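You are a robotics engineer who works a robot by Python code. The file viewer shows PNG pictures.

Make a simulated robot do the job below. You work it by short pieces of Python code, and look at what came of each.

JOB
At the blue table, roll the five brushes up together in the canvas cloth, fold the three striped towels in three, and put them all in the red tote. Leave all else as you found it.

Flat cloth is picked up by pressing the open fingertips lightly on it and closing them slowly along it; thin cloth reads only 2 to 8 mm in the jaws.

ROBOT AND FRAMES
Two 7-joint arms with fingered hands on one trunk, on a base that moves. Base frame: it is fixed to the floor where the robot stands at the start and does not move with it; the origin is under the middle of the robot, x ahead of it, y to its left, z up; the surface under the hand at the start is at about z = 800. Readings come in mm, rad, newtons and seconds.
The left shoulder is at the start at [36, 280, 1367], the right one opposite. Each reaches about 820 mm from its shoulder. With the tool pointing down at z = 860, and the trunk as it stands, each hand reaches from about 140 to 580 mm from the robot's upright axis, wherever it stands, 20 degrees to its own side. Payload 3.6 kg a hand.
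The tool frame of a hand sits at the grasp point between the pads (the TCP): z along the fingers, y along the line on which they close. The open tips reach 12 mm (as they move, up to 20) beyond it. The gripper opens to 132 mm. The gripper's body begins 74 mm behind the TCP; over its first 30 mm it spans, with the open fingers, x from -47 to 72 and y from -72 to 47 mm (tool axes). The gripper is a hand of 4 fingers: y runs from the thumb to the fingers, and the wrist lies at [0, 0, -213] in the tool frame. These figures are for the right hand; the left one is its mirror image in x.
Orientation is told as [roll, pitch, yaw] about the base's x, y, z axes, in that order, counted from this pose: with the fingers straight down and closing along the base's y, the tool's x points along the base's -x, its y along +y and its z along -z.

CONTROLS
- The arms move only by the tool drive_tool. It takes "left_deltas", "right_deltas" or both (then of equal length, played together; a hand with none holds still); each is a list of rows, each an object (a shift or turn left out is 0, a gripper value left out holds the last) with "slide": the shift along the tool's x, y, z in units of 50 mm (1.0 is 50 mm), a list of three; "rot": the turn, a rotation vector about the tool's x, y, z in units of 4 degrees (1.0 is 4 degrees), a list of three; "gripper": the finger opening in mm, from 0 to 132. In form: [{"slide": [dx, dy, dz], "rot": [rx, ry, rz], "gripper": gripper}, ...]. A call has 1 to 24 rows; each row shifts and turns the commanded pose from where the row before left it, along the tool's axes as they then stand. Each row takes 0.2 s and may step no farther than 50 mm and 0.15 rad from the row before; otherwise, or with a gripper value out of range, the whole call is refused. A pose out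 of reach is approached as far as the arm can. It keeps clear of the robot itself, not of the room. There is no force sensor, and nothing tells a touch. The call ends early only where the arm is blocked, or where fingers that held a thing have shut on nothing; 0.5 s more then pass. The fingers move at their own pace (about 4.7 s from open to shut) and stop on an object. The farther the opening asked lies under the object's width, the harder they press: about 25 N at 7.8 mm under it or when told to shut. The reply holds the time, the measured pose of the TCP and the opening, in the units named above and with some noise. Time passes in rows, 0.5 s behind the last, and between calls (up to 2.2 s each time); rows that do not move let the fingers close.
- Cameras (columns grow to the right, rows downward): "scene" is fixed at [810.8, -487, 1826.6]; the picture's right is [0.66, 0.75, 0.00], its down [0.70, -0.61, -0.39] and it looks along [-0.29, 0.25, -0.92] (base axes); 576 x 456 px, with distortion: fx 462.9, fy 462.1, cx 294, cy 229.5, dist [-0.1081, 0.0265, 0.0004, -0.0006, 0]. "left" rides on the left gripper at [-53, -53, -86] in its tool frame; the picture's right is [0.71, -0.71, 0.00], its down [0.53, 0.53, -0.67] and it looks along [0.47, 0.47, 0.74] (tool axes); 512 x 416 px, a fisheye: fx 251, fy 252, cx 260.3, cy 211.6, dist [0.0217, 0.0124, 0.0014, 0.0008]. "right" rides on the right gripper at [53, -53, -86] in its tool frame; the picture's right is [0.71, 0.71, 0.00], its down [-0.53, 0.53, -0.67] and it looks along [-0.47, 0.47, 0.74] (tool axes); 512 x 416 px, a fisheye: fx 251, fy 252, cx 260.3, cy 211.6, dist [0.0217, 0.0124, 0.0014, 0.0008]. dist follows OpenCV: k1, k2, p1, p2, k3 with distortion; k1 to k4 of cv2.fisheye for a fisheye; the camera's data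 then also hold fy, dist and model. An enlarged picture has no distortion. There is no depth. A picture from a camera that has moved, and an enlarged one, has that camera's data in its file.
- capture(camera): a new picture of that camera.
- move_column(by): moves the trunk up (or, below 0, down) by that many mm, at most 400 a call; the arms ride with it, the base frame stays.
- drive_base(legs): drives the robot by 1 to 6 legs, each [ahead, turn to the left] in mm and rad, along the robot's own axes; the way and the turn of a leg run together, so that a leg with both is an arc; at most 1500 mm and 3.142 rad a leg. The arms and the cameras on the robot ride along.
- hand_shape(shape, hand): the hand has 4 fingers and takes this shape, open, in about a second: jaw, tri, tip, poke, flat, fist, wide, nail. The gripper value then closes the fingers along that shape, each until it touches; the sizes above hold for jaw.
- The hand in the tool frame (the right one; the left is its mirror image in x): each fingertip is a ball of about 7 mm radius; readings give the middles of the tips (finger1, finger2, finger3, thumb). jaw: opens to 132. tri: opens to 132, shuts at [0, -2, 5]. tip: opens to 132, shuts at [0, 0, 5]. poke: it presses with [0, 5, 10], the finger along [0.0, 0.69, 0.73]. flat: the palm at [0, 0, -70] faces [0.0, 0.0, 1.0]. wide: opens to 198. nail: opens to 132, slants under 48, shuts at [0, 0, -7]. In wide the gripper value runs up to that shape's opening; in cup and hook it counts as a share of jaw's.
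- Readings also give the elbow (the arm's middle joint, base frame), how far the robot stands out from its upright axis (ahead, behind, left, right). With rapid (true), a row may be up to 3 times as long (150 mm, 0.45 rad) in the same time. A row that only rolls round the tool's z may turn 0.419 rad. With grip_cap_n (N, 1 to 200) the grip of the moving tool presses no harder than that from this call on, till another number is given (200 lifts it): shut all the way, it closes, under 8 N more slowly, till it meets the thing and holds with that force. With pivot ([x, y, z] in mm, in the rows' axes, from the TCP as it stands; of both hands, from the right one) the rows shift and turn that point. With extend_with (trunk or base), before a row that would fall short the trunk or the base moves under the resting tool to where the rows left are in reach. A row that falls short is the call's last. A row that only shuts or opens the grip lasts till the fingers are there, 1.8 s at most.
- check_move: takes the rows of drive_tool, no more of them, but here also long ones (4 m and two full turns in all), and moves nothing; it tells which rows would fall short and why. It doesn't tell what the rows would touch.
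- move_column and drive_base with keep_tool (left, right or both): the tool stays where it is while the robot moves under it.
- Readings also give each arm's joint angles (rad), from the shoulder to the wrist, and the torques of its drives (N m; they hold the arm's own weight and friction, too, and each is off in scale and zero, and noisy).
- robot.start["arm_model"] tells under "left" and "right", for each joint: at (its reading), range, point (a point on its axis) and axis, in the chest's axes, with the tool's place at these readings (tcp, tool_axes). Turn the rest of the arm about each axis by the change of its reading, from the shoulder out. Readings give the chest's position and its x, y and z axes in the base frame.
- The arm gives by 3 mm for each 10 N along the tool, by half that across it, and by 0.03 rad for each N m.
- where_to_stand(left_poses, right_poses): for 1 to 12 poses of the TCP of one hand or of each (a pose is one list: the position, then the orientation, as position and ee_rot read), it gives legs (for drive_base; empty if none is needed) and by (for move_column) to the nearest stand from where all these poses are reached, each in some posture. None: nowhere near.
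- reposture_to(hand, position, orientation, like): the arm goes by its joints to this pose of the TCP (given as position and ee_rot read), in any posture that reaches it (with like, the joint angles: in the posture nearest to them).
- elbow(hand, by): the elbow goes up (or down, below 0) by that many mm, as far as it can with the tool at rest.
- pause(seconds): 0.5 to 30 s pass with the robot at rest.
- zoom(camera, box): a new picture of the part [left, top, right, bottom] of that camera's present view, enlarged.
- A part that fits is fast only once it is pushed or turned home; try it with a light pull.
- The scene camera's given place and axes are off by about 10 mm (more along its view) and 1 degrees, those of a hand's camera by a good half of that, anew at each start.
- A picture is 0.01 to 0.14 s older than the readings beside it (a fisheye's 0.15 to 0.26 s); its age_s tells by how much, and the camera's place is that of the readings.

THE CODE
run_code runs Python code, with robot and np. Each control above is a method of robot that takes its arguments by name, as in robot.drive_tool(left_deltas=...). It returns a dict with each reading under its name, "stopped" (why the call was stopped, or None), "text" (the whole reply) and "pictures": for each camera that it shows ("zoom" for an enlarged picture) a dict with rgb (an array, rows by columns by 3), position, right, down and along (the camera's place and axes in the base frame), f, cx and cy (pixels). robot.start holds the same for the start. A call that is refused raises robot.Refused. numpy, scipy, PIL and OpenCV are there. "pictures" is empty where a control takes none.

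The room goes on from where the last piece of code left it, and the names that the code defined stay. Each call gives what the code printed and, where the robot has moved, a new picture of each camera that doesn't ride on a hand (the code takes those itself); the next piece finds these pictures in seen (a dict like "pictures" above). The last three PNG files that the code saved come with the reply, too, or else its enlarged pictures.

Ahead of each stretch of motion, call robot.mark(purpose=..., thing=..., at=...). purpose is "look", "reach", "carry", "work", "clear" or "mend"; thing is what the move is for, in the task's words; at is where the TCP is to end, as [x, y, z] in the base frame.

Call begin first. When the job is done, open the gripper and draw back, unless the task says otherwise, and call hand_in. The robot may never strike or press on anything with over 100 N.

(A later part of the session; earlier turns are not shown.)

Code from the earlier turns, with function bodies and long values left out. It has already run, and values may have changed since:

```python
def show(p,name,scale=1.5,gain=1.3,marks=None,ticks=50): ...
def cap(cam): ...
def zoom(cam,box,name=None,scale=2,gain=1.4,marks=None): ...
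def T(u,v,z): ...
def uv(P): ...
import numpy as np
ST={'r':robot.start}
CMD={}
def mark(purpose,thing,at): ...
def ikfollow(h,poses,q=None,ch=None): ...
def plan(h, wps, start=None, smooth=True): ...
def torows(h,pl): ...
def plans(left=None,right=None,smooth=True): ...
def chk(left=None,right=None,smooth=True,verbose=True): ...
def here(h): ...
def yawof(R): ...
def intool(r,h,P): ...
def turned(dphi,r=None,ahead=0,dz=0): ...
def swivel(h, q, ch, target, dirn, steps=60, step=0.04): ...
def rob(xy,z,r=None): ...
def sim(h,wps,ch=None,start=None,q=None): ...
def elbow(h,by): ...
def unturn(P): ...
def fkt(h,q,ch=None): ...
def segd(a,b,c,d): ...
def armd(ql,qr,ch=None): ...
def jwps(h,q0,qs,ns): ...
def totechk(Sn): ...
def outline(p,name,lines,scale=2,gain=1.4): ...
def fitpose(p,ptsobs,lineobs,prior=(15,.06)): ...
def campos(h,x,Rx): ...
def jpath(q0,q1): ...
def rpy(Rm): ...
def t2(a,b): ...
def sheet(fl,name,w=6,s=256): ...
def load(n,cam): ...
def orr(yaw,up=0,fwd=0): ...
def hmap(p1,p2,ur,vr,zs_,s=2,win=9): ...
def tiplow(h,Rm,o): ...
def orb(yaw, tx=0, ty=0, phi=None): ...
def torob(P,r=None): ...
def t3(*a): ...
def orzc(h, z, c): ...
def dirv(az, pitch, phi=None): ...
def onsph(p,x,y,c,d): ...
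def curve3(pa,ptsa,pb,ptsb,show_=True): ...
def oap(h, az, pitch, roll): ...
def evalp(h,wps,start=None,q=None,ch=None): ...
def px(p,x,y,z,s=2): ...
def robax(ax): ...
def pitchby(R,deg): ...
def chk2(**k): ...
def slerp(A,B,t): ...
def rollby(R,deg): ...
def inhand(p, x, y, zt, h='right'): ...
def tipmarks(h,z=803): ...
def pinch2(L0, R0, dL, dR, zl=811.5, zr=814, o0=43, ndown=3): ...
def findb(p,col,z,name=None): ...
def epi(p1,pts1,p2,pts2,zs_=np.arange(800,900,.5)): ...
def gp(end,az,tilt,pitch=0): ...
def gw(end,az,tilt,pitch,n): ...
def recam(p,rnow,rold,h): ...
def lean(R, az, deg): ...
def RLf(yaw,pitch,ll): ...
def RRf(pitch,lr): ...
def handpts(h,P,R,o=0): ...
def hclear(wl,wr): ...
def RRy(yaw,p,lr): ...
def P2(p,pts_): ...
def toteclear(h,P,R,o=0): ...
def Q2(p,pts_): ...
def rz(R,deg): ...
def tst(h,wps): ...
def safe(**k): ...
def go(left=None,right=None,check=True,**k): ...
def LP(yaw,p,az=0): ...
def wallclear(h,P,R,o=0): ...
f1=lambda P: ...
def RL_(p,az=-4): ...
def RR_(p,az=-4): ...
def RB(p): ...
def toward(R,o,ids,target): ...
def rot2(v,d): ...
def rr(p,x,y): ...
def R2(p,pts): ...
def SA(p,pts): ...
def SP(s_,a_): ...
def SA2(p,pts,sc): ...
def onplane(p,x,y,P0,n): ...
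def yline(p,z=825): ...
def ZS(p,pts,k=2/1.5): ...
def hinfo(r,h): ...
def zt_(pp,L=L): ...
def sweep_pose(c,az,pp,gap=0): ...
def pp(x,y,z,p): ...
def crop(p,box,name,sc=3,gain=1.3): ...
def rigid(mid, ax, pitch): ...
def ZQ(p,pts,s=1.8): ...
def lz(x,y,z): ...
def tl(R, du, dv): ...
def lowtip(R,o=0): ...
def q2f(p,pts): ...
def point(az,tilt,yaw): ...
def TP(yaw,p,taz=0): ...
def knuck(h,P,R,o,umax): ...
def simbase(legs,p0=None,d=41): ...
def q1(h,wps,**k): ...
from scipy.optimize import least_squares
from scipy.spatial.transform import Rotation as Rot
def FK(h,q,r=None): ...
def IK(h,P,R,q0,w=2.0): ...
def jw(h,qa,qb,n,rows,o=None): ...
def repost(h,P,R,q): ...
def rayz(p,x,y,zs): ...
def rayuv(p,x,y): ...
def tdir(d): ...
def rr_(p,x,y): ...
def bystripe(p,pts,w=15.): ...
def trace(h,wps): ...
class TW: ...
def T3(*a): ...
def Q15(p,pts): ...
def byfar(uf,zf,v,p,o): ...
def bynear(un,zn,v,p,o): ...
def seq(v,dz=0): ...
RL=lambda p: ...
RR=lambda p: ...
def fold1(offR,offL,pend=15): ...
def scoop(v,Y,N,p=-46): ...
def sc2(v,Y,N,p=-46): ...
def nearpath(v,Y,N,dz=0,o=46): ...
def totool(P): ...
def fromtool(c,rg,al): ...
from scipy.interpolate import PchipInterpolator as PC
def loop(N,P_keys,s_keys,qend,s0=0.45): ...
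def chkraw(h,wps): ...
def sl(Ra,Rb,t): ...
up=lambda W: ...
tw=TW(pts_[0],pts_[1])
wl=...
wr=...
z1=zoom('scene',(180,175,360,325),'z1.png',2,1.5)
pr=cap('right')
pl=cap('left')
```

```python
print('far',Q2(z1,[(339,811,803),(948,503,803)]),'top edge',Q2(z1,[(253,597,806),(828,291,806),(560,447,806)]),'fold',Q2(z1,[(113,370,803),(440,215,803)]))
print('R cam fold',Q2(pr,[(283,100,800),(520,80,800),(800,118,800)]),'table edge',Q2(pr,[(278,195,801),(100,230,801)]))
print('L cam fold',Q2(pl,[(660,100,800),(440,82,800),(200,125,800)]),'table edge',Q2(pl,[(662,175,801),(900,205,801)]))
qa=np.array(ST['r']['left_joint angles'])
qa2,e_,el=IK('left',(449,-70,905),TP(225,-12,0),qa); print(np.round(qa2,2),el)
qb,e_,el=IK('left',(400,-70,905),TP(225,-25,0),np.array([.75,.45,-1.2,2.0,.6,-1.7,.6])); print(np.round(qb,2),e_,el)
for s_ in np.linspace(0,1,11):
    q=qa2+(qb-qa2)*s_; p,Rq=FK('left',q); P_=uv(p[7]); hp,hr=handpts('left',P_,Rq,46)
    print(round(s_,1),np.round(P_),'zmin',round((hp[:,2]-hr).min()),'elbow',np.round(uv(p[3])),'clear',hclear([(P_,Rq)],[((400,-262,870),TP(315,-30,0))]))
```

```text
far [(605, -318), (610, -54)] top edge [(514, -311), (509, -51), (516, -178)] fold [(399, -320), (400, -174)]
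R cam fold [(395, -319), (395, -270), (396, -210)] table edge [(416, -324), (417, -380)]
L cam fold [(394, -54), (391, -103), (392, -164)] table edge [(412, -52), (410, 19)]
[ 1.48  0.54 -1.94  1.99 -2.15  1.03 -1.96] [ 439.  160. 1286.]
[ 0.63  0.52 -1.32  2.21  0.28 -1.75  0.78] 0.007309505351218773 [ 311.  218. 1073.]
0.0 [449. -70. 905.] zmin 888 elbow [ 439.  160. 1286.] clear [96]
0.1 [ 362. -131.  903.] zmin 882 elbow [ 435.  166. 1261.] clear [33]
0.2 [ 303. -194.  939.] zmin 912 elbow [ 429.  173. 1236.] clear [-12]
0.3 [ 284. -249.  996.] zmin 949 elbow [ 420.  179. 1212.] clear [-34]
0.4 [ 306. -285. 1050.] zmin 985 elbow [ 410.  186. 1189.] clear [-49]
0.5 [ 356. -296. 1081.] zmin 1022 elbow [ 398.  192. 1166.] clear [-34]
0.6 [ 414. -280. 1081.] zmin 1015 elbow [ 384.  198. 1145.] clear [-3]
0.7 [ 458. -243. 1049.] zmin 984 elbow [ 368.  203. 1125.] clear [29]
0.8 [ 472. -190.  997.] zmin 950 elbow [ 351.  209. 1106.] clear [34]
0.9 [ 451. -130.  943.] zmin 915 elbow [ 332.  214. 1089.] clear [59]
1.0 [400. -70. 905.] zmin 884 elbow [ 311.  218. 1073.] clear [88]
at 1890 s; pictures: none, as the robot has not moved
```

```python
NS=[(366,771,88,2),(404,769,88,3),(405,779,72,3),(403,792,48,4),(400,804,24,4),(396,812,4,4)]
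vL,vR=-92,-281
def pre(v,Y,y0): return [((445,v,858),TP((Y+y0)/2,-18,0),7,66),(byfar(414,838,v,-40,86),TP(Y,-40,0),7,86)]
wl=pre(vL,315,225); wr=pre(vR,315,315)
sl_=sc2(vL,315,NS); sr_=sc2(vR,315,[(a,b+1.5,c,d) for a,b,c,d in NS])
print([w[0] for w in wl+sl_])
print(hclear([(w[0],w[1]) for w in wl+sl_],[(w[0],w[1]) for w in wr+sr_]))
flip=[(402,852,-36,4),(425,890,-18,4),(470,900,0,4),(520,885,10,4),(555,858,15,3),(573,836,17,3)]
fl_=[((u_,vL,z_),TP(315,p,0),n) for u_,z_,p,n in flip]; fr_=[((u_,vR,z_),TP(315,p,0),n) for u_,z_,p,n in flip]
trace('left',wl+sl_+fl_); trace('right',wr+sr_+fr_)
print(chkraw('left',wl+sl_+fl_),chkraw('right',wr+sr_+fr_))
```

```text
[(445, -92, 858), (np.float64(383.7), -92, np.float64(819.1)), (np.float64(387.4), -92, np.float64(800.4)), (np.float64(425.4), -92, np.float64(798.4)), (np.float64(422.5), -92, np.float64(804.3)), (np.float64(414.6), -92, np.float64(811.2)), (np.float64(405.7), -92, np.float64(817.1)), (np.float64(396.8), -92, np.float64(820.0))]
[70, 43, 43, 43, 43, 43, 43, 43]
(R, az, deg)
left (445, -92, 858) q [ 1.22  0.45 -1.83  1.89 -2.41  1.21 -1.17] elb [ 422.  157. 1202.]
left (np.float64(383.7), -92, np.float64(819.1)) q [ 1.17  0.16 -2.21  1.91 -2.86  1.56  0.18] elb [ 405.   79. 1154.]
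left (np.float64(387.4), -92, np.float64(800.4)) q [ 1.18  0.02 -2.35  1.8  -2.86  1.59  0.33] elb [ 396.   41. 1148.]
left (np.float64(425.4), -92, np.float64(798.4)) q [ 1.22  0.06 -2.34  1.74 -2.86  1.48  0.3 ] elb [ 405.   48. 1162.]
left (np.float64(422.5), -92, np.float64(804.3)) q [ 1.23  0.06 -2.33  1.77 -2.85  1.5   0.3 ] elb [ 406.   48. 1165.]
left (np.float64(414.6), -92, np.float64(811.2)) q [ 1.24  0.06 -2.33  1.8  -2.85  1.53  0.31] elb [ 407.   47. 1167.]
left (np.float64(405.7), -92, np.float64(817.1)) q [ 1.24  0.06 -2.32  1.84 -2.84  1.57  0.32] elb [ 407.   46. 1167.]
left (np.float64(396.8), -92, np.float64(820.0)) q [ 1.24  0.05 -2.32  1.86 -2.84  1.6   0.32] elb [ 406.   44. 1165.]
left (402, -92, 852) q [ 1.37  0.17 -2.21  2.   -2.7   1.44  0.24] elb [ 429.   65. 1214.]
left (425, -92, 890) q [ 1.55  0.36 -2.08  2.02 -2.31  1.05 -0.06] elb [ 445.  102. 1289.]
left (470, -92, 900) q [ 1.61  0.42 -2.05  1.72 -1.61  0.8  -0.76] elb [ 446.  114. 1315.]
left (520, -92, 885) q [ 1.47  0.37 -1.93  1.3  -1.26  0.99 -1.29] elb [ 443.  109. 1269.]
left (555, -92, 858) q [ 1.35  0.22 -1.86  0.85 -1.14  1.16 -1.59] elb [ 432.   75. 1219.]
left (573, -92, 836) q [ 1.24 -0.01 -1.83  0.32 -1.1   1.31 -1.87] elb [ 402.   16. 1174.]
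vmax 170 err 3.2
right (445, -281, 858) q [ 0.65  0.51 -1.25  1.94  0.44 -1.55  0.66] elb [ 324. -565. 1076.]
right (np.float64(383.7), -281, np.float64(819.1)) q [ 0.46  0.47 -1.57  1.97 -0.25 -1.57  0.92] elb [ 264. -565. 1035.]
right (np.float64(387.4), -281, np.float64(801.9)) q [ 0.43  0.45 -1.62  1.87 -0.4  -1.53  1.  ] elb [ 255. -559. 1028.]
right (np.float64(425.4), -281, np.float64(799.9)) q [ 0.49  0.45 -1.57  1.81 -0.33 -1.45  0.98] elb [ 273. -557. 1036.]
right (np.float64(422.5), -281, np.float64(805.8)) q [ 0.49  0.46 -1.57  1.84 -0.33 -1.47  0.97] elb [ 273. -558. 1037.]
right (np.float64(414.6), -281, np.float64(812.7)) q [ 0.48  0.46 -1.58  1.87 -0.34 -1.51  0.97] elb [ 271. -560. 1037.]
right (np.float64(405.7), -281, np.float64(818.6)) q [ 0.47  0.46 -1.58  1.91 -0.35 -1.54  0.96] elb [ 268. -562. 1036.]
right (np.float64(396.8), -281, np.float64(821.5)) q [ 0.46  0.47 -1.6   1.93 -0.37 -1.56  0.96] elb [ 264. -562. 1034.]
right (402, -281, 852) q [ 0.52  0.5  -1.47  2.07 -0.08 -1.62  0.85] elb [ 284. -569. 1049.]
right (425, -281, 890) q [ 0.64  0.52 -1.22  2.07  0.45 -1.68  0.68] elb [ 321. -567. 1075.]
right (470, -281, 900) q [ 0.76  0.47 -1.03  1.77  0.89 -1.68  0.46] elb [ 355. -546. 1099.]
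right (520, -281, 885) q [ 0.86  0.37 -0.99  1.35  1.06 -1.65  0.21] elb [ 380. -509. 1116.]
right (555, -281, 858) q [ 0.95  0.24 -0.98  0.94  1.11 -1.59 -0.02] elb [ 394. -462. 1128.]
right (573, -281, 836) q [ 1.03  0.1  -0.98  0.55  1.14 -1.51 -0.22] elb [ 399. -414. 1142.]
vmax -414 err 0.0
['every row is in reach'] ['every row is in reach']
at 1890 s; pictures: scene
```

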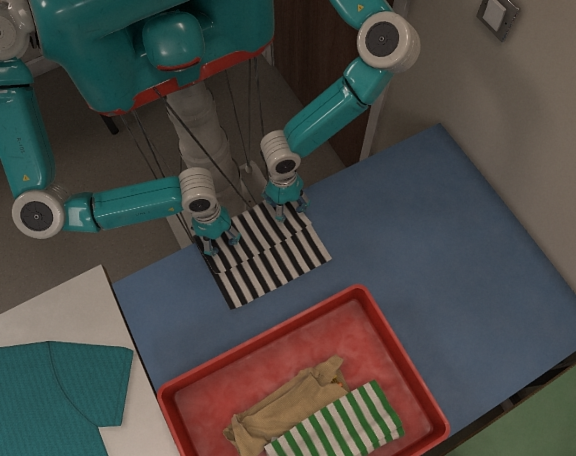

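```python
q0=np.array(ST['r']['left_joint angles'])
vL,vR=-96,-277
Pend=byfar(414,860,vL,-40,86)
qb,e_,el=IK('left',Pend,TP(225,-40,0),np.array([.5,.47,-1.5,2.0,-.2,-1.6,.9])); print(np.round(qb,2),e_,el)
def loop2(N,P_keys,s_keys,qend,s0,q5c,q3c):
    Pk=PC(s_keys,np.array(P_keys,float))
    q5=PC([0,s0,1],[q0[4],q5c,qend[4]]); q6=PC([0,s0*.5,s0,(1+s0)/2,1],[q0[5],0.55,0.0,-0.8,qend[5]]); q7=PC([0,s0,1],[q0[6],-1.3,qend[6]])
    q3=PC([0,s0,1],[q0[2],q3c,qend[2]])
    q=q0.copy(); out=[];Qs=[]
    for s_ in np.linspace(0,1,N+1)[1:]:
        Pb=np.array(T(*Pk(s_)))
        def f_(x):
            p,_=FK('left',np.r_[x,q5(s_),q6(s_),q7(s_)]); return np.r_[p[7]-Pb,100*(x[2]-q3(s_))]
        x=least_squares(f_,q[:4]).x; q=np.r_[x,q5(s_),q6(s_),q7(s_)]
        p,Rq=FK('left',q); out.append((tuple(Pk(s_)),Rq,1,46)); Qs.append((q.copy(),uv(p[3]),uv(p[5])))
    return out,Qs
wl,Qs=loop2(44,[uv(CMD['left'][0]),(440,-110,885),(430,-140,900),(400,-115,880),Pend],[0,.2,.5,.8,1],qb,.5,-.35,-1.75)
prev=CMD['left'][1]
for i,(w,(q,el,wr_)) in enumerate(zip(wl,Qs)):
    zt=tdir(w[1][:,2]); st=np.degrees(np.linalg.norm(Rot.from_matrix(prev.T@w[1]).as_rotvec())); prev=w[1]
    hp,hr=handpts('left',w[0],w[1],46)
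    if i%3==0 or st>8.4: print(np.round(w[0]),'az %.0f dip %.0f step %.1f'%(np.degrees(np.arctan2(zt[1],zt[0])),np.degrees(np.arcsin(-zt[2])),st),np.round(q,2),np.round(el),'zmin',round((hp[:,2]-hr).min()),hclear([(w[0],w[1])],[((430,-290,860),TP(315,-20,0))]))
print(chkraw('left',wl[2::3]+[wl[-1]]+sc2(vL,225,NS)))
Q,E,e=evalp('left',wl); print(np.round(Q[3::4],2),np.round(E[3::4]),e)
```

```text
[ 0.49  0.41 -1.55  1.99 -0.22 -1.64  0.88] 0.0013271686149268448 [ 268.  191. 1032.]
[448. -91. 845.] az -43 dip 89 step 6.7 [ 1.38  0.42 -1.96  1.69 -1.87  0.88 -2.15] [ 438.  133. 1245.] zmin 831 [102]
[445. -98. 865.] az -141 dip 79 step 8.1 [ 1.4   0.48 -1.93  1.65 -1.56  0.8  -2.1 ] [ 438.  148. 1257.] zmin 847 [88]
[ 444. -101.  870.] az -138 dip 75 step 8.6 [ 1.4   0.5  -1.92  1.64 -1.45  0.77 -2.07] [ 437.  157. 1258.] zmin 851 [85]
[ 443. -103.  875.] az -134 dip 71 step 8.9 [ 1.38  0.53 -1.91  1.63 -1.35  0.73 -2.04] [ 435.  166. 1257.] zmin 855 [84]
[ 442. -106.  880.] az -131 dip 66 step 9.2 [ 1.37  0.56 -1.9   1.62 -1.25  0.7  -2.01] [ 432.  176. 1255.] zmin 859 [85]
[ 441. -108.  883.] az -127 dip 62 step 9.4 [ 1.35  0.59 -1.89  1.62 -1.16  0.66 -1.98] [ 429.  186. 1252.] zmin 860 [88]
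[ 440. -110.  885.] az -123 dip 58 step 9.4 [ 1.32  0.62 -1.88  1.62 -1.07  0.63 -1.94] [ 425.  196. 1247.] zmin 860 [92]
[ 439. -113.  887.] az -120 dip 54 step 9.4 [ 1.29  0.64 -1.87  1.62 -0.98  0.59 -1.9 ] [ 420.  206. 1241.] zmin 860 [96]
[ 438. -116.  889.] az -117 dip 50 step 9.2 [ 1.26  0.66 -1.86  1.62 -0.9   0.55 -1.86] [ 416.  214. 1236.] zmin 858 [100]
[ 438. -119.  891.] az -113 dip 47 step 9.0 [ 1.23  0.69 -1.85  1.63 -0.82  0.51 -1.82] [ 411.  222. 1230.] zmin 856 [101]
[ 437. -122.  892.] az -110 dip 44 step 8.7 [ 1.2   0.7  -1.84  1.64 -0.74  0.47 -1.77] [ 406.  230. 1224.] zmin 854 [101]
[ 436. -125.  894.] az -107 dip 41 step 8.5 [ 1.17  0.72 -1.83  1.66 -0.67  0.42 -1.72] [ 401.  236. 1218.] zmin 853 [99]
[ 435. -131.  896.] az -101 dip 37 step 7.8 [ 1.12  0.75 -1.81  1.69 -0.55  0.33 -1.62] [ 391.  248. 1208.] zmin 853 [93]
[ 433. -137.  899.] az -92 dip 33 step 6.7 [ 1.05  0.77 -1.78  1.77 -0.42  0.17 -1.47] [ 378.  261. 1193.] zmin 855 [89]
[ 430. -140.  900.] az -84 dip 32 step 5.6 [ 0.98  0.8  -1.75  1.85 -0.35  0.   -1.3 ] [ 365.  271. 1181.] zmin 859 [88]
[ 425. -138.  899.] az -76 dip 32 step 6.4 [ 0.91  0.81 -1.72  1.94 -0.32 -0.2  -1.11] [ 350.  280. 1167.] zmin 863 [89]
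[ 418. -132.  895.] az -67 dip 34 step 7.2 [ 0.83  0.81 -1.69  2.02 -0.29 -0.42 -0.88] [ 335.  285. 1150.] zmin 856 [87]
[ 410. -125.  889.] az -57 dip 36 step 7.7 [ 0.75  0.79 -1.66  2.09 -0.27 -0.65 -0.61] [ 320.  285. 1131.] zmin 847 [93]
[ 403. -118.  883.] az -48 dip 40 step 8.0 [ 0.68  0.75 -1.64  2.14 -0.25 -0.87 -0.31] [ 307.  278. 1110.] zmin 841 [99]
[ 396. -111.  875.] az -37 dip 43 step 8.4 [ 0.62  0.68 -1.61  2.15 -0.24 -1.1   0.02] [ 295.  263. 1087.] zmin 836 [91]
[ 394. -109.  871.] az -33 dip 44 step 8.5 [ 0.59  0.65 -1.6   2.15 -0.23 -1.18  0.14] [ 291.  256. 1079.] zmin 835 [89]
[ 393. -107.  867.] az -29 dip 45 step 8.7 [ 0.57  0.62 -1.59  2.14 -0.23 -1.25  0.26] [ 288.  248. 1071.] zmin 832 [88]
[ 391. -105.  862.] az -24 dip 47 step 8.8 [ 0.56  0.58 -1.58  2.12 -0.23 -1.33  0.38] [ 284.  239. 1063.] zmin 830 [88]
[ 389. -103.  857.] az -19 dip 48 step 8.9 [ 0.54  0.54 -1.57  2.1  -0.23 -1.41  0.5 ] [ 280.  229. 1055.] zmin 827 [88]
[ 387. -100.  852.] az -13 dip 49 step 9.0 [ 0.52  0.5  -1.56  2.07 -0.22 -1.49  0.63] [ 276.  218. 1047.] zmin 824 [90]
[385. -98. 847.] az -7 dip 50 step 9.1 [ 0.5   0.45 -1.55  2.04 -0.22 -1.56  0.75] [ 272.  205. 1039.] zmin 820 [93]
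[384. -96. 841.] az -0 dip 50 step 9.3 [ 0.49  0.41 -1.55  1.99 -0.22 -1.64  0.88] [ 268.  191. 1032.] zmin 816 [97]
['every row is in reach']
[[ 1.32  0.51 -1.82  1.65 -1.63  0.89 -2.1 ]
 [ 1.2   0.62 -1.68  1.62 -1.35  0.82 -1.9 ]
 [ 1.05  0.71 -1.59  1.63 -1.14  0.67 -1.62]
 [ 0.95  0.77 -1.58  1.69 -0.99  0.45 -1.29]
 [ 0.95  0.79 -1.67  1.79 -0.89  0.16 -0.96]
 [ 1.01  0.79 -1.82  1.9  -0.72 -0.16 -0.75]
 [ 0.95  0.79 -1.84  2.02 -0.48 -0.46 -0.6 ]
 [ 0.8   0.77 -1.73  2.11 -0.31 -0.74 -0.41]
 [ 0.59  0.71 -1.57  2.15 -0.23 -1.01 -0.15]
 [ 0.36  0.56 -1.39  2.12 -0.26 -1.28  0.16]
 [ 0.15  0.34 -1.24  1.99 -0.43 -1.52  0.51]] [[ 431.  163. 1236.]
 [ 413.  206. 1216.]
 [ 387.  242. 1189.]
 [ 365.  264. 1172.]
 [ 361.  272. 1174.]
 [ 368.  269. 1185.]
 [ 359.  272. 1171.]
 [ 330.  277. 1135.]
 [ 288.  271. 1088.]
 [ 231.  242. 1036.]
 [ 169.  183.  994.]] 0.044179197019945125
at 1890 s; pictures: scene
```

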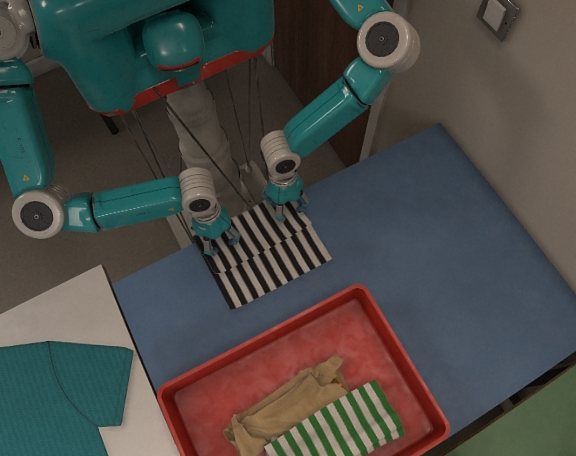

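```python
Pend=byfar(414,846,vL,-40,86)
fine,_=loop2(150,[uv(CMD['left'][0]),(440,-110,885),(430,-140,900),(400,-115,880),Pend],[0,.2,.5,.8,1],qb,.5,-.35,-1.75)
Rs=[CMD['left'][1]]+[w[1] for w in fine]
cum=np.r_[0,np.cumsum([np.linalg.norm(Rot.from_matrix(Rs[i].T@Rs[i+1]).as_rotvec()) for i in range(150)])]
Ps=np.array([uv(CMD['left'][0])]+[w[0] for w in fine]); WL=[]
for k,c in enumerate(np.linspace(0,cum[-1],45)[1:]):
    i=min(np.searchsorted(cum,c-1e-9),150); t_=(c-cum[i-1])/(cum[i]-cum[i-1])
    WL.append((tuple(Ps[i-1]+(Ps[i]-Ps[i-1])*t_),sl(Rs[i-1],Rs[i],t_),1,46 if k<32 else min(86,46+5*(k-31))))
WL[-1]=(Pend,TP(225,-40,0),1,86)
print(np.degrees(cum[-1])/44)
mark('reach','black striped towel',Pend)
r=go(left=WL[:24],smooth=False)
assert r['left_joint angles'][5]<0.05
r=go(left=WL[24:],right=[(None,None,6,46),((430,vR,856),TP(315,-20,0),7,66),(byfar(414,846,vR,-40,86),TP(315,-40,0),7,86)],smooth=False)
pr=cap('right'); show(pr,'r.png',2,1.5)
pl=cap('left'); show(pl,'l.png',2,1.5)
```

```text
7.918650214506692
t 1895.5 stopped None base [  90.2 -179.5    0.4] chest [  95. -177. 1292.] out [420.0, 250.0, 520.0, 430.0]
  left [ 426.  -136.9  899.1] err [-0.   1.5  0. ] 0.002 open 46.4 elbow [ 369.  269. 1188.] q [ 1.02  0.8  -1.84  1.93 -0.7  -0.21 -0.7 ]
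  right [ 449.3 -268.4  840.2] err [1.3 1.6 0.2] 0.012 open 44.6 elbow [ 337. -542. 1079.] q [ 0.69  0.44 -1.18  1.74  0.72 -1.53  0.52]
t 1900.1 stopped None base [  90.2 -179.5    0.4] chest [  95. -177. 1292.] out [330.0, 250.0, 420.0, 440.0]
  left [383.8 -94.5 827.3] err [0.1 1.5 0.2] 0.002 open 84.8 elbow [163. 182. 993.] q [ 0.13  0.34 -1.24  1.95 -0.45 -1.47  0.52]
  right [ 385.  -275.3  827. ] err [ 1.3  1.7 -0.1] 0.006 open 85.5 elbow [ 270. -561. 1036.] q [ 0.48  0.46 -1.57  2.   -0.24 -1.6   0.92]
at 1900 s; pictures: scene, r.png, l.png
```

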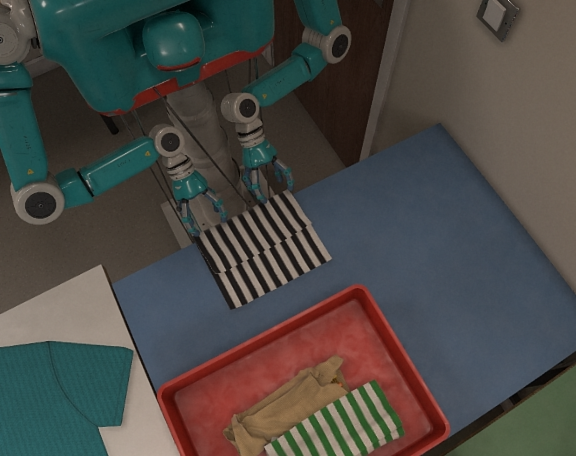

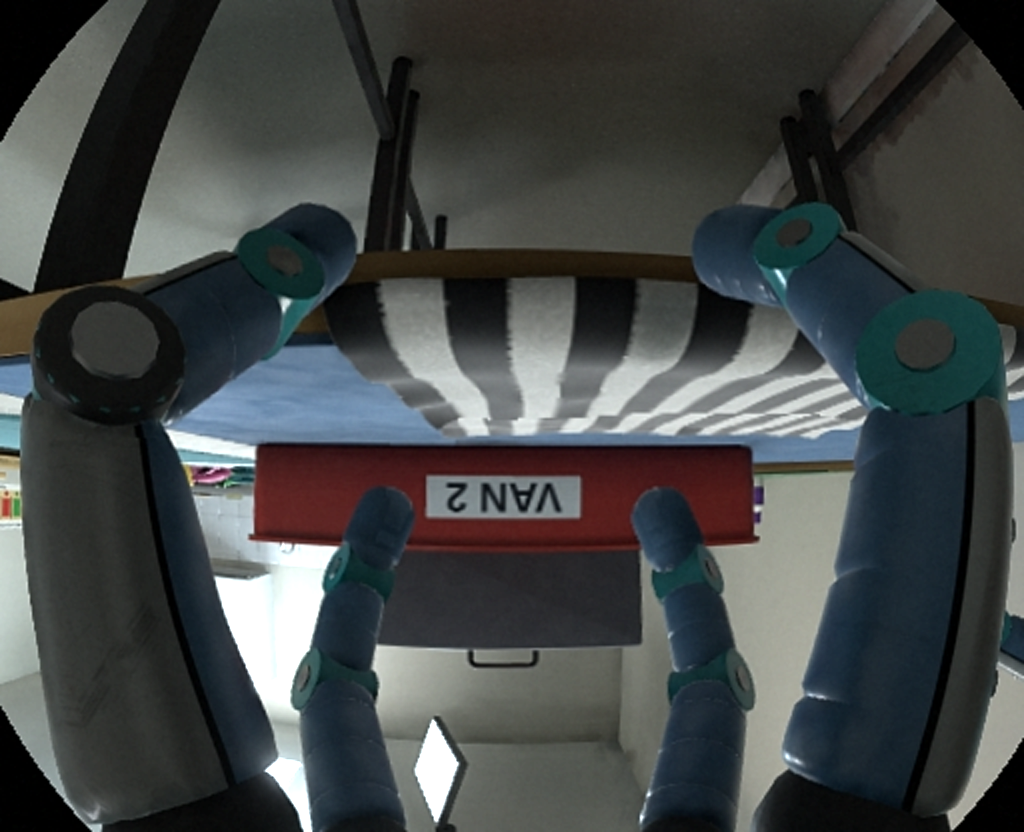

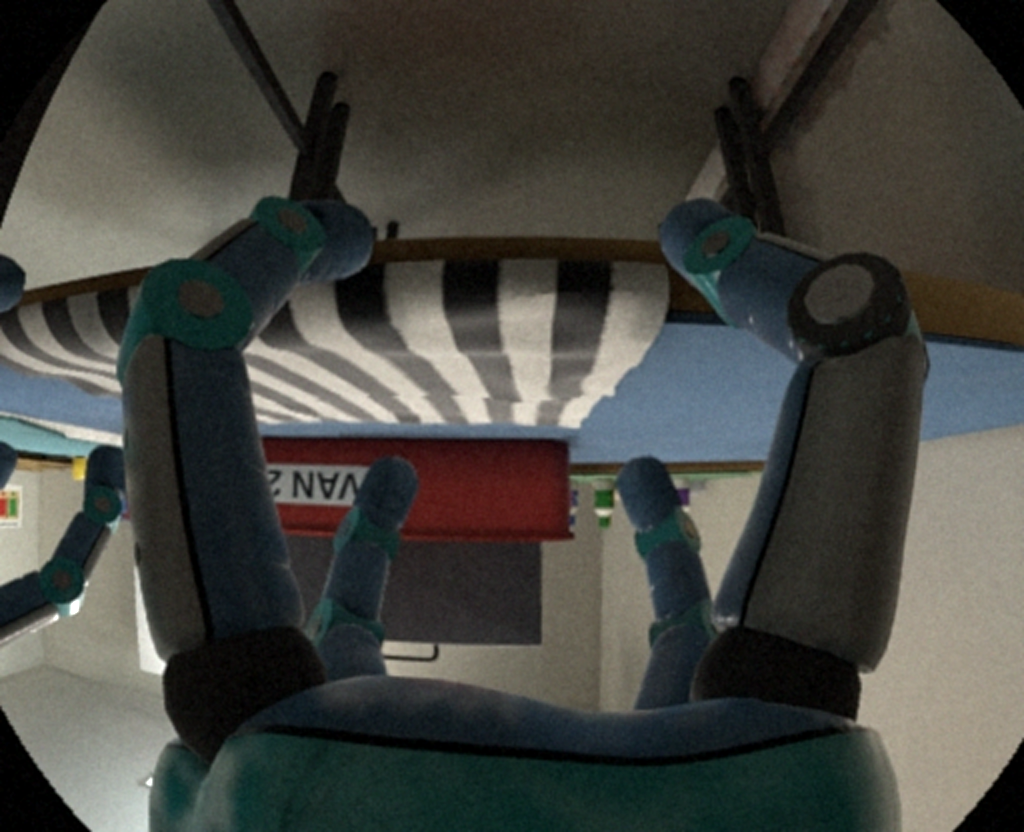

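```python
def atu(p,x,y,u_):
    o_,d_=rr_(p,x,y); return np.round(o_+d_*(u_-o_[0])/d_[0],1).tolist()
print('R fold',[atu(pr,520,277,u_) for u_ in (392,397,402)],'top edge',atu(pr,305,347,414),'bottom',atu(pr,520,250,414),'side',atu(pr,325,300,398))
print('L fold',[atu(pl,500,259,u_) for u_ in (392,397,402)],'top edge',atu(pl,690,322,414),'bottom',atu(pl,500,237,414),'side',atu(pl,667,280,398))
z2=zoom('right',(140,110,240,200),'z2.png',2,1.6)
z3=zoom('left',(280,100,380,190),'z3.png',2,1.8)
z1=zoom('scene',(185,180,345,320),'z1.png',2,1.5)
```

```text
R fold [[392.0, -276.3, 793.7], [397.0, -276.3, 791.5], [402.0, -276.2, 789.2]] top edge [414.0, -333.8, 802.4] bottom [414.0, -276.1, 775.8] side [398.0, -322.6, 795.7]
L fold [[392.0, -98.1, 790.8], [397.0, -98.3, 788.2], [402.0, -98.6, 785.7]] top edge [414.0, -42.7, 798.6] bottom [414.0, -99.3, 772.0] side [398.0, -53.9, 792.7]
at 1900 s; pictures: z2.png, z3.png, z1.png
```

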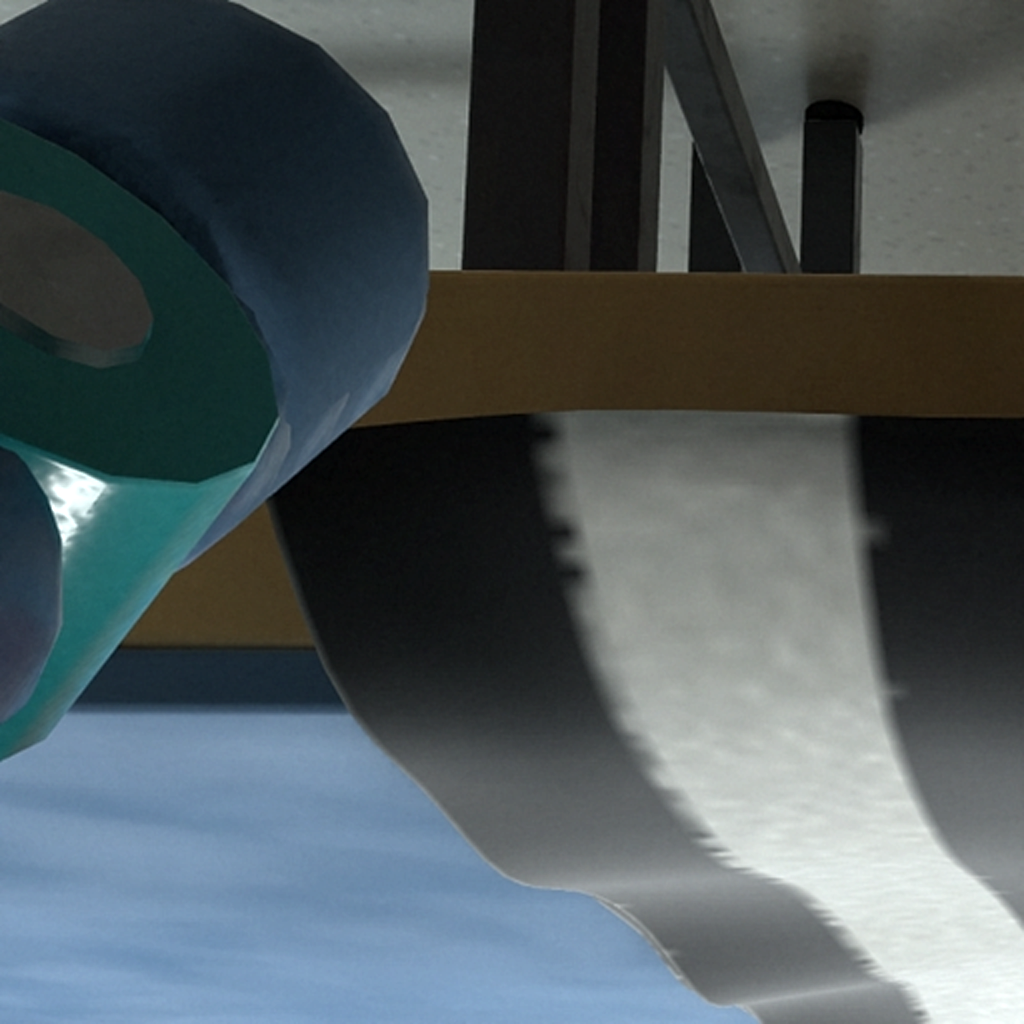

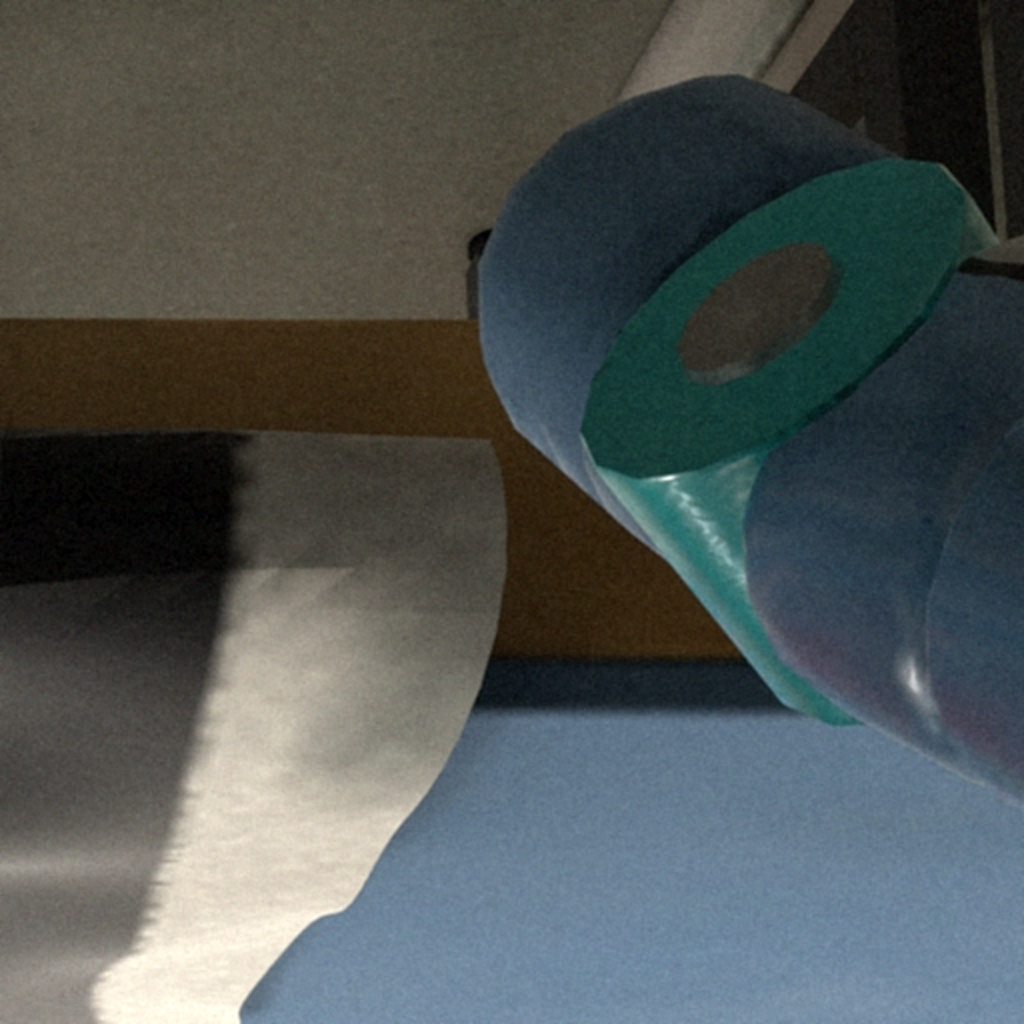

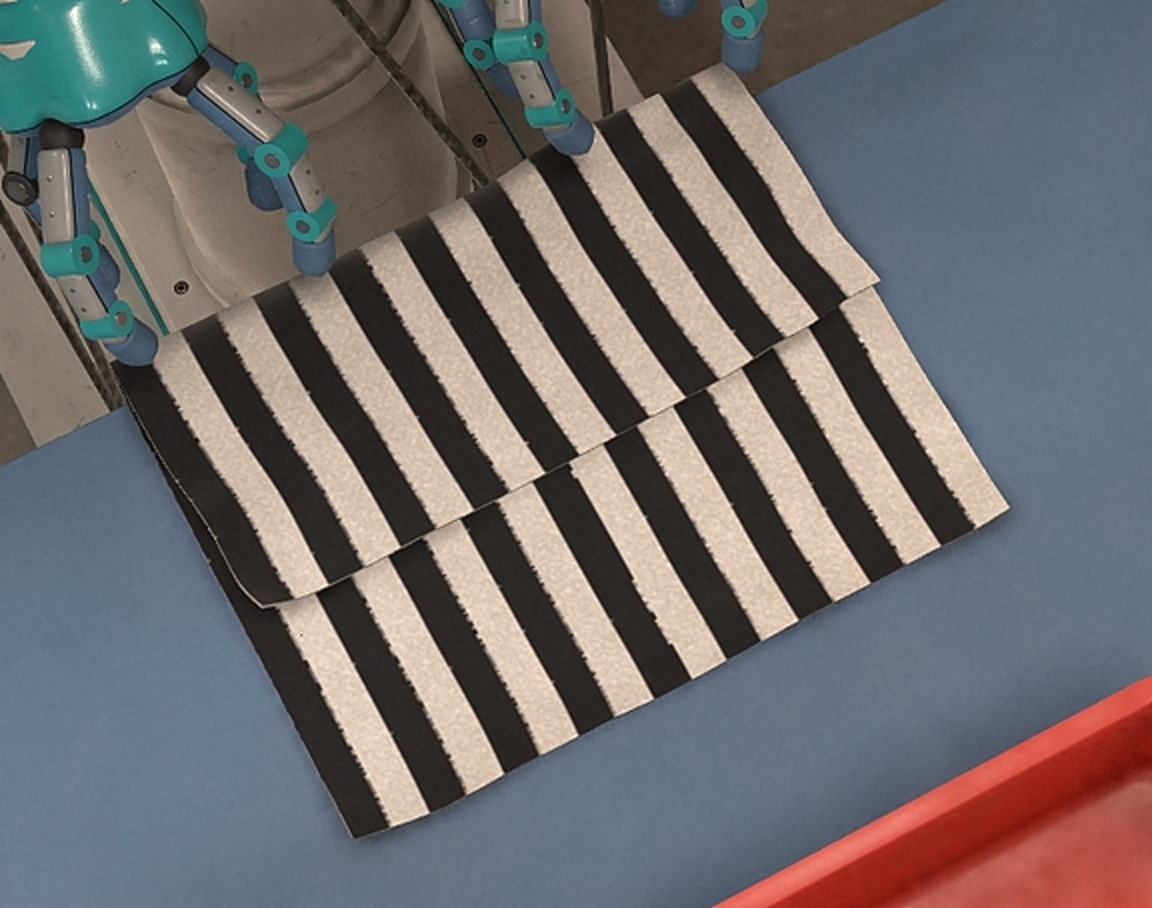

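```python
def NSx(ue,dz): return [(ue+a,b+dz,c,d) for a,b,c,d in [(-48,771,88,3),(-11,769,88,3),(-10,779,72,3),(-10,792,48,4),(-11,803,24,4),(-12,809,4,4)]]
sl_=sc2(vL-2,225,NSx(412.5,-1))+[(None,None,1,0)]; sr_=sc2(vR-2,315,NSx(415,1.5))+[(None,None,1,0)]
tst('left',sl_); tst('right',sr_)
mark('reach','black striped towel',sl_[-2][0])
r=go(left=sl_,right=sr_,grip_cap_n=14)
print(r['left_fingertips'],r['right_fingertips'])
pr=cap('right'); show(pr,'r.png',2,1.5)
pl=cap('left'); show(pl,'l.png',2,1.5)
z1=zoom('scene',(185,180,345,320),'z1.png',2,1.5)
```

```text
left q [ 0.14  0.33 -1.26  1.84 -0.56 -1.38  0.6 ] elbow vmax 180 zmin 991 rob [ 78. 357. 993.] err 0.0 ['every row is in reach']
right q [ 0.48  0.46 -1.6   1.91 -0.35 -1.55  0.97] elbow vmax -554 zmin 1029 rob [ 177. -381. 1036.] err 0.0 ['every row is in reach']
t 1905.0 stopped None base [  90.2 -179.5    0.4] chest [  95. -177. 1292.] out [330.0, 250.0, 420.0, 440.0]
  left [401.9 -96.9 815.7] err [ 0.6  1.1 -0.3] 0.005 open 17.8 elbow [167. 179. 993.] q [ 0.14  0.33 -1.26  1.85 -0.56 -1.38  0.6 ]
  right [ 405.2 -277.3  818.2] err [ 1.4  1.7 -0.3] 0.003 open 21.1 elbow [ 269. -559. 1036.] q [ 0.48  0.46 -1.59  1.91 -0.35 -1.54  0.97]
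[[-9.9, -0.4, 3.8], [0.1, 9.0, 3.2], [7.6, 0.0, 2.4], [-0.6, -11.5, 3.4]] [[10.1, -0.2, 2.0], [0.5, 9.3, 2.2], [-7.7, 0.2, 1.5], [-0.4, -11.9, 2.1]]
at 1906 s; pictures: scene, r.png, l.png, z1.png
```

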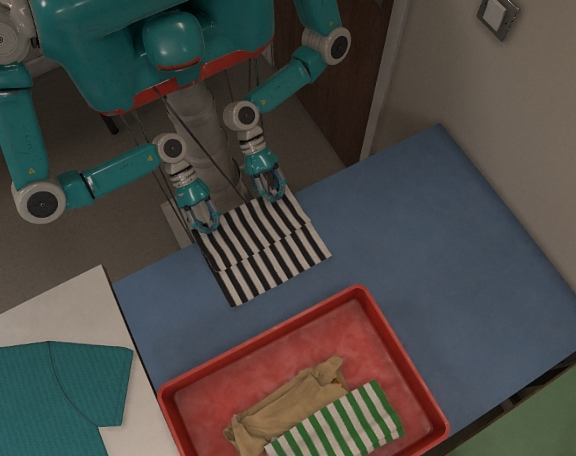

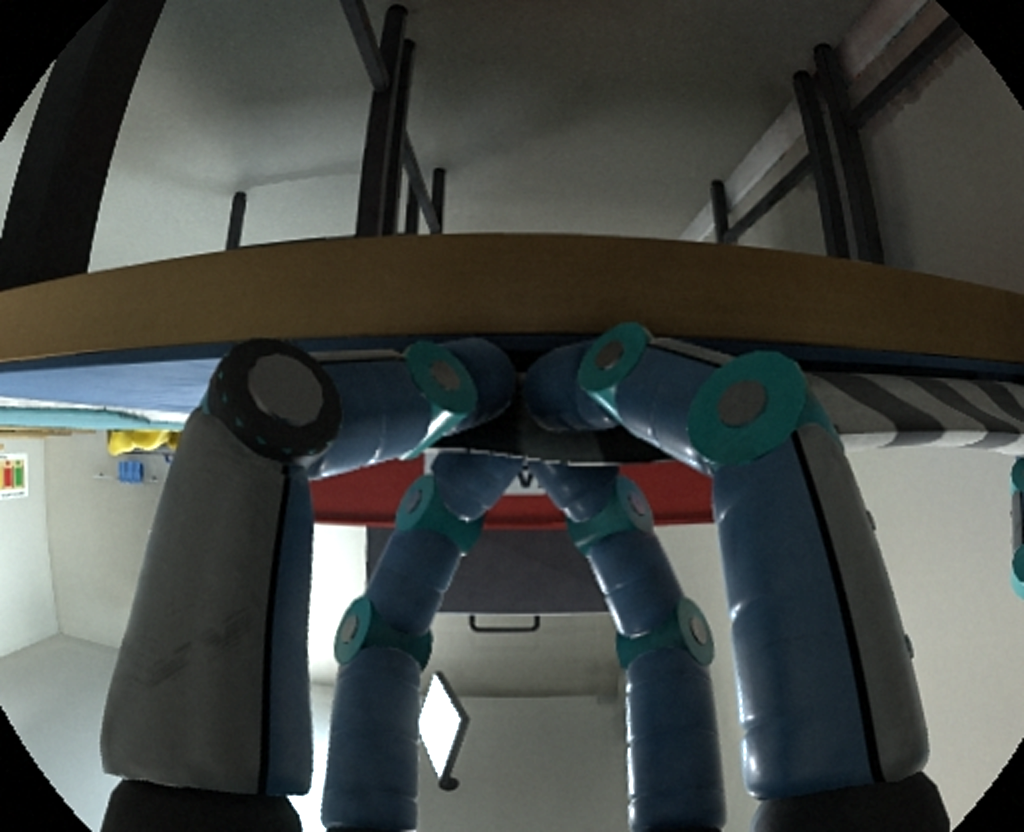

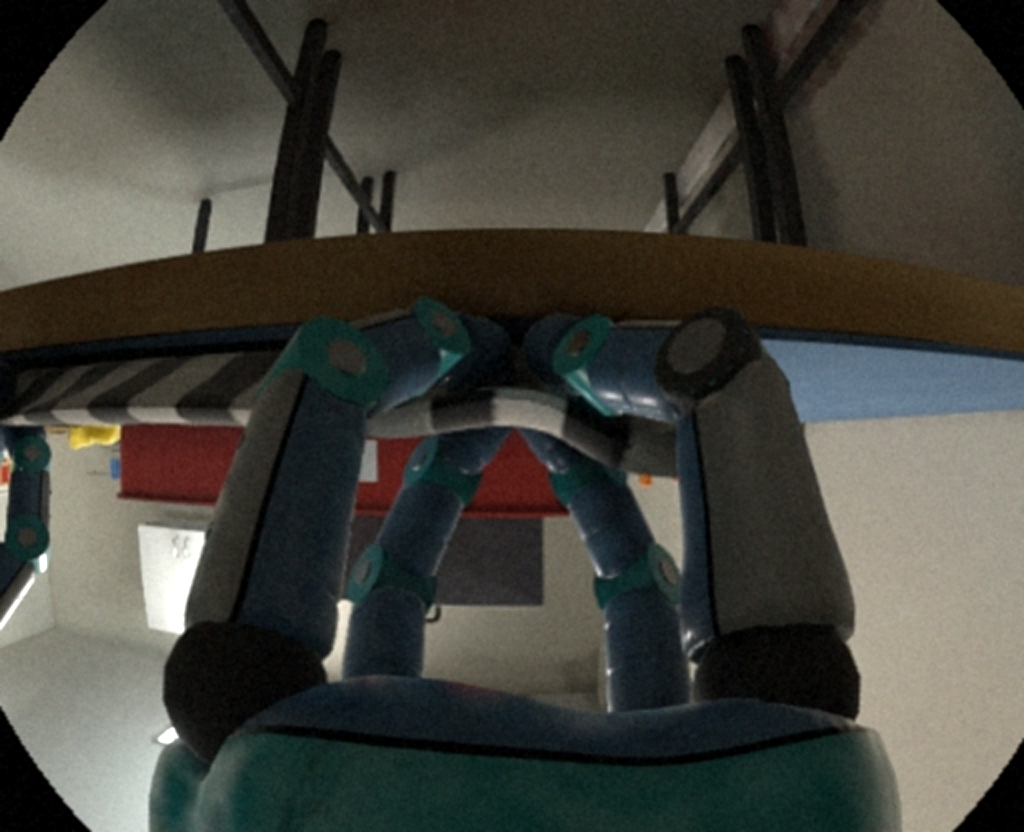

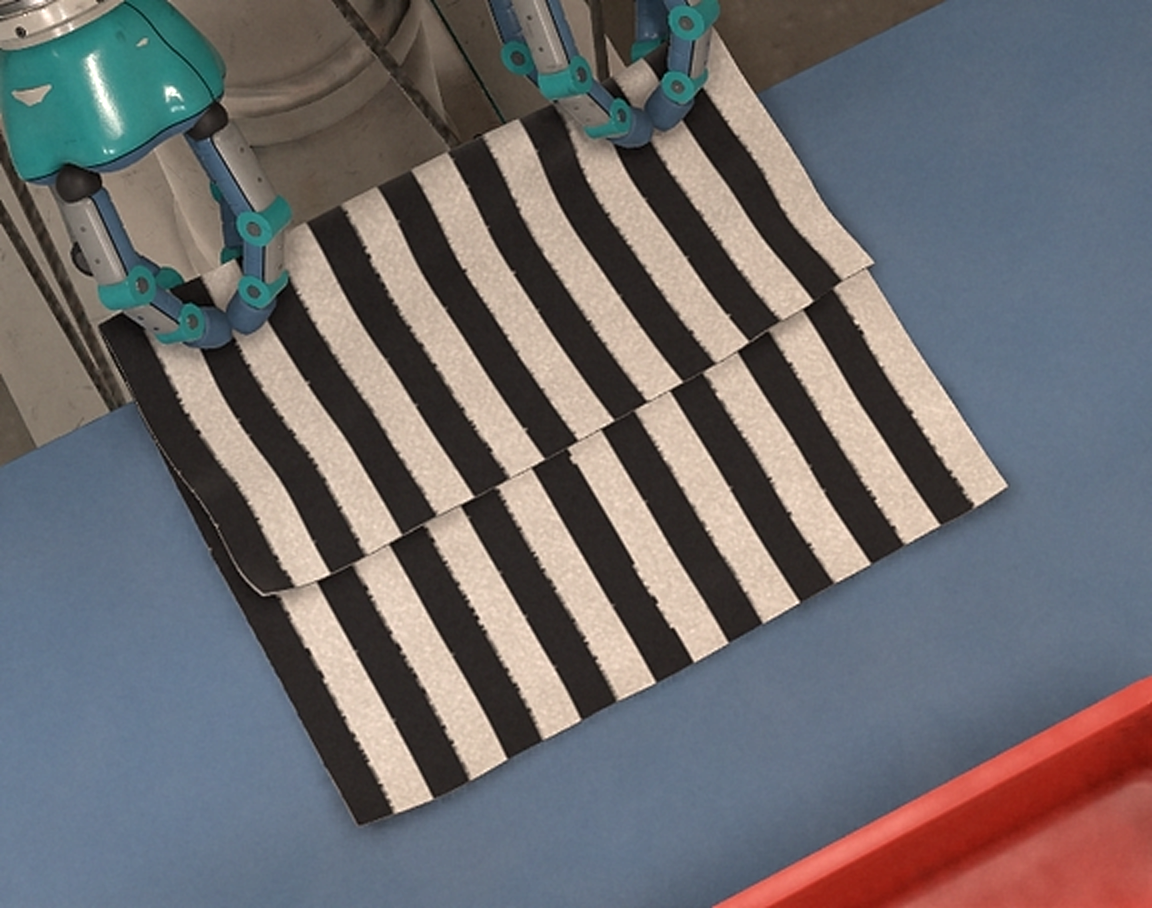

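```python
print('far',Q2(z1,[(359,825,803),(1007,487,803)]),'top edge',Q2(z1,[(265,595,806),(873,263,806),(570,442,806)]))
vl,vr=vL-2,vR-2
flip=[(416,852,-40,0,3),(443,886,-26,0,3),(484,908,-10,0,3),(530,902,4,2,3),(560,876,13,6,3),(574,840,17,10,3)]
rel=[(606,834,8,9,4,40),(622,831,0,8,3,46)]
def Lq(p,l): return lean(TP(225,p,0),90,l)
def Rq_(p,l): return lean(TP(315,p,0),-90,l*0.6)
fl_=[((u_-1,vl,z_),Lq(p,l),n) for u_,z_,p,l,n in flip]; fr_=[((u_+1,vr,z_+1.5),Rq_(p,l),n) for u_,z_,p,l,n in flip]
rl_=[((u_,vl,z_),Lq(p,l),n,o) for u_,z_,p,l,n,o in rel]; rr2=[((u_,vr,z_+1.5),Rq_(p,l),n,o) for u_,z_,p,l,n,o in rel]
trace('left',fl_+rl_); trace('right',fr_+rr2)
print(chkraw('left',fl_+rl_),chkraw('right',fr_+rr2))
```

```text
far [(602, -315), (604, -50)] top edge [(510, -308), (502, -49), (511, -184)]
left (415, -98, 852) q [ 0.19  0.32 -1.17  1.97 -0.37 -1.51  0.46] elb [186. 176. 997.]
left (442, -98, 886) q [ 0.31  0.25 -0.96  1.99  0.   -1.71  0.28] elb [ 229.  155. 1005.]
left (483, -98, 908) q [ 0.48  0.16 -0.73  1.79  0.33 -1.88  0.14] elb [ 283.  123. 1028.]
left (529, -98, 902) q [ 0.66  0.09 -0.57  1.39  0.54 -1.87 -0.  ] elb [ 329.   96. 1061.]
left (559, -98, 876) q [ 0.81  0.05 -0.49  0.98  0.66 -1.76 -0.18] elb [ 360.   74. 1092.]
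left (573, -98, 840) q [ 0.94 -0.01 -0.44  0.54  0.73 -1.57 -0.39] elb [ 381.   47. 1124.]
left (606, -98, 834) q [ 0.95 -0.01 -0.46  0.54  0.67 -1.43 -0.37] elb [ 382.   46. 1126.]
left (622, -98, 831) q [ 0.87  0.02 -0.5   0.7   0.6  -1.36 -0.29] elb [ 370.   59. 1108.]
vmax 178 err 0.0
right (417, -279, 853.5) q [ 0.54  0.49 -1.49  2.03 -0.14 -1.6   0.87] elb [ 289. -566. 1051.]
right (444, -279, 887.5) q [ 0.65  0.52 -1.28  2.06  0.3  -1.63  0.72] elb [ 322. -567. 1077.]
right (485, -279, 909.5) q [ 0.77  0.5  -1.08  1.86  0.74 -1.64  0.53] elb [ 357. -553. 1105.]
right (531, -279, 903.5) q [ 0.88  0.41 -0.99  1.46  1.02 -1.62  0.27] elb [ 382. -522. 1124.]
right (561, -279, 877.5) q [ 0.95  0.3  -0.96  1.04  1.15 -1.58  0.  ] elb [ 395. -481. 1133.]
right (575, -279, 841.5) q [ 1.    0.16 -0.95  0.63  1.2  -1.49 -0.25] elb [ 399. -434. 1139.]
right (606, -279, 835.5) q [ 1.01  0.17 -0.97  0.66  1.13 -1.36 -0.21] elb [ 399. -437. 1139.]
right (622, -279, 832.5) q [ 0.97  0.22 -1.01  0.79  1.04 -1.27 -0.11] elb [ 395. -454. 1132.]
vmax -434 err 0.0
['every row is in reach'] ['every row is in reach']
at 1906 s; pictures: scene
```

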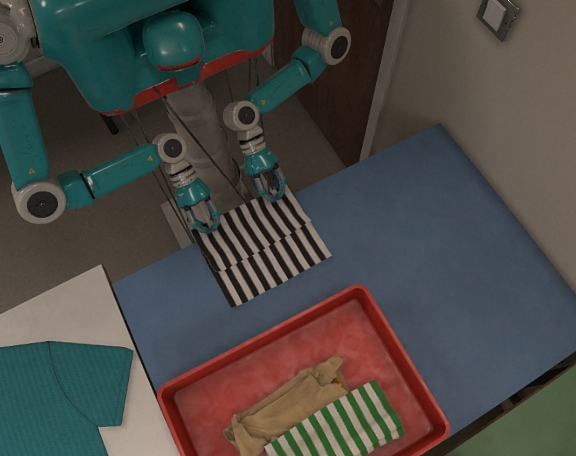

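```python
dv=lambda u_: (u_-404)*0.018
fl_=[((u_-1,vl+dv(u_),z_),Lq(p,l),n) for u_,z_,p,l,n in flip]; fr_=[((u_+1,vr+dv(u_),z_+1.5),Rq_(p,l),n) for u_,z_,p,l,n in flip]
mark('work','black striped towel',fl_[-1][0])
r=go(left=fl_,right=fr_)
pr=cap('right'); show(pr,'r.png',2,1.5)
pl=cap('left'); show(pl,'l.png',2,1.5)
z1=zoom('scene',(185,180,365,330),'z1.png',2,1.5)
```

```text
t 1910.1 stopped None base [  90.2 -179.5    0.4] chest [  96. -177. 1293.] out [600.0, 250.0, 350.0, 350.0]
  left [574.1 -94.1 840.2] err [1.1 0.8 0.2] 0.004 open 15.8 elbow [ 379.   53. 1121.] q [ 0.92  0.   -0.44  0.59  0.73 -1.59 -0.38]
  right [ 577.  -274.7  842.4] err [2.  1.2 0.9] 0.009 open 12.1 elbow [ 399. -435. 1138.] q [ 1.    0.16 -0.93  0.66  1.18 -1.5  -0.24]
at 1911 s; pictures: scene, r.png, l.png, z1.png
```

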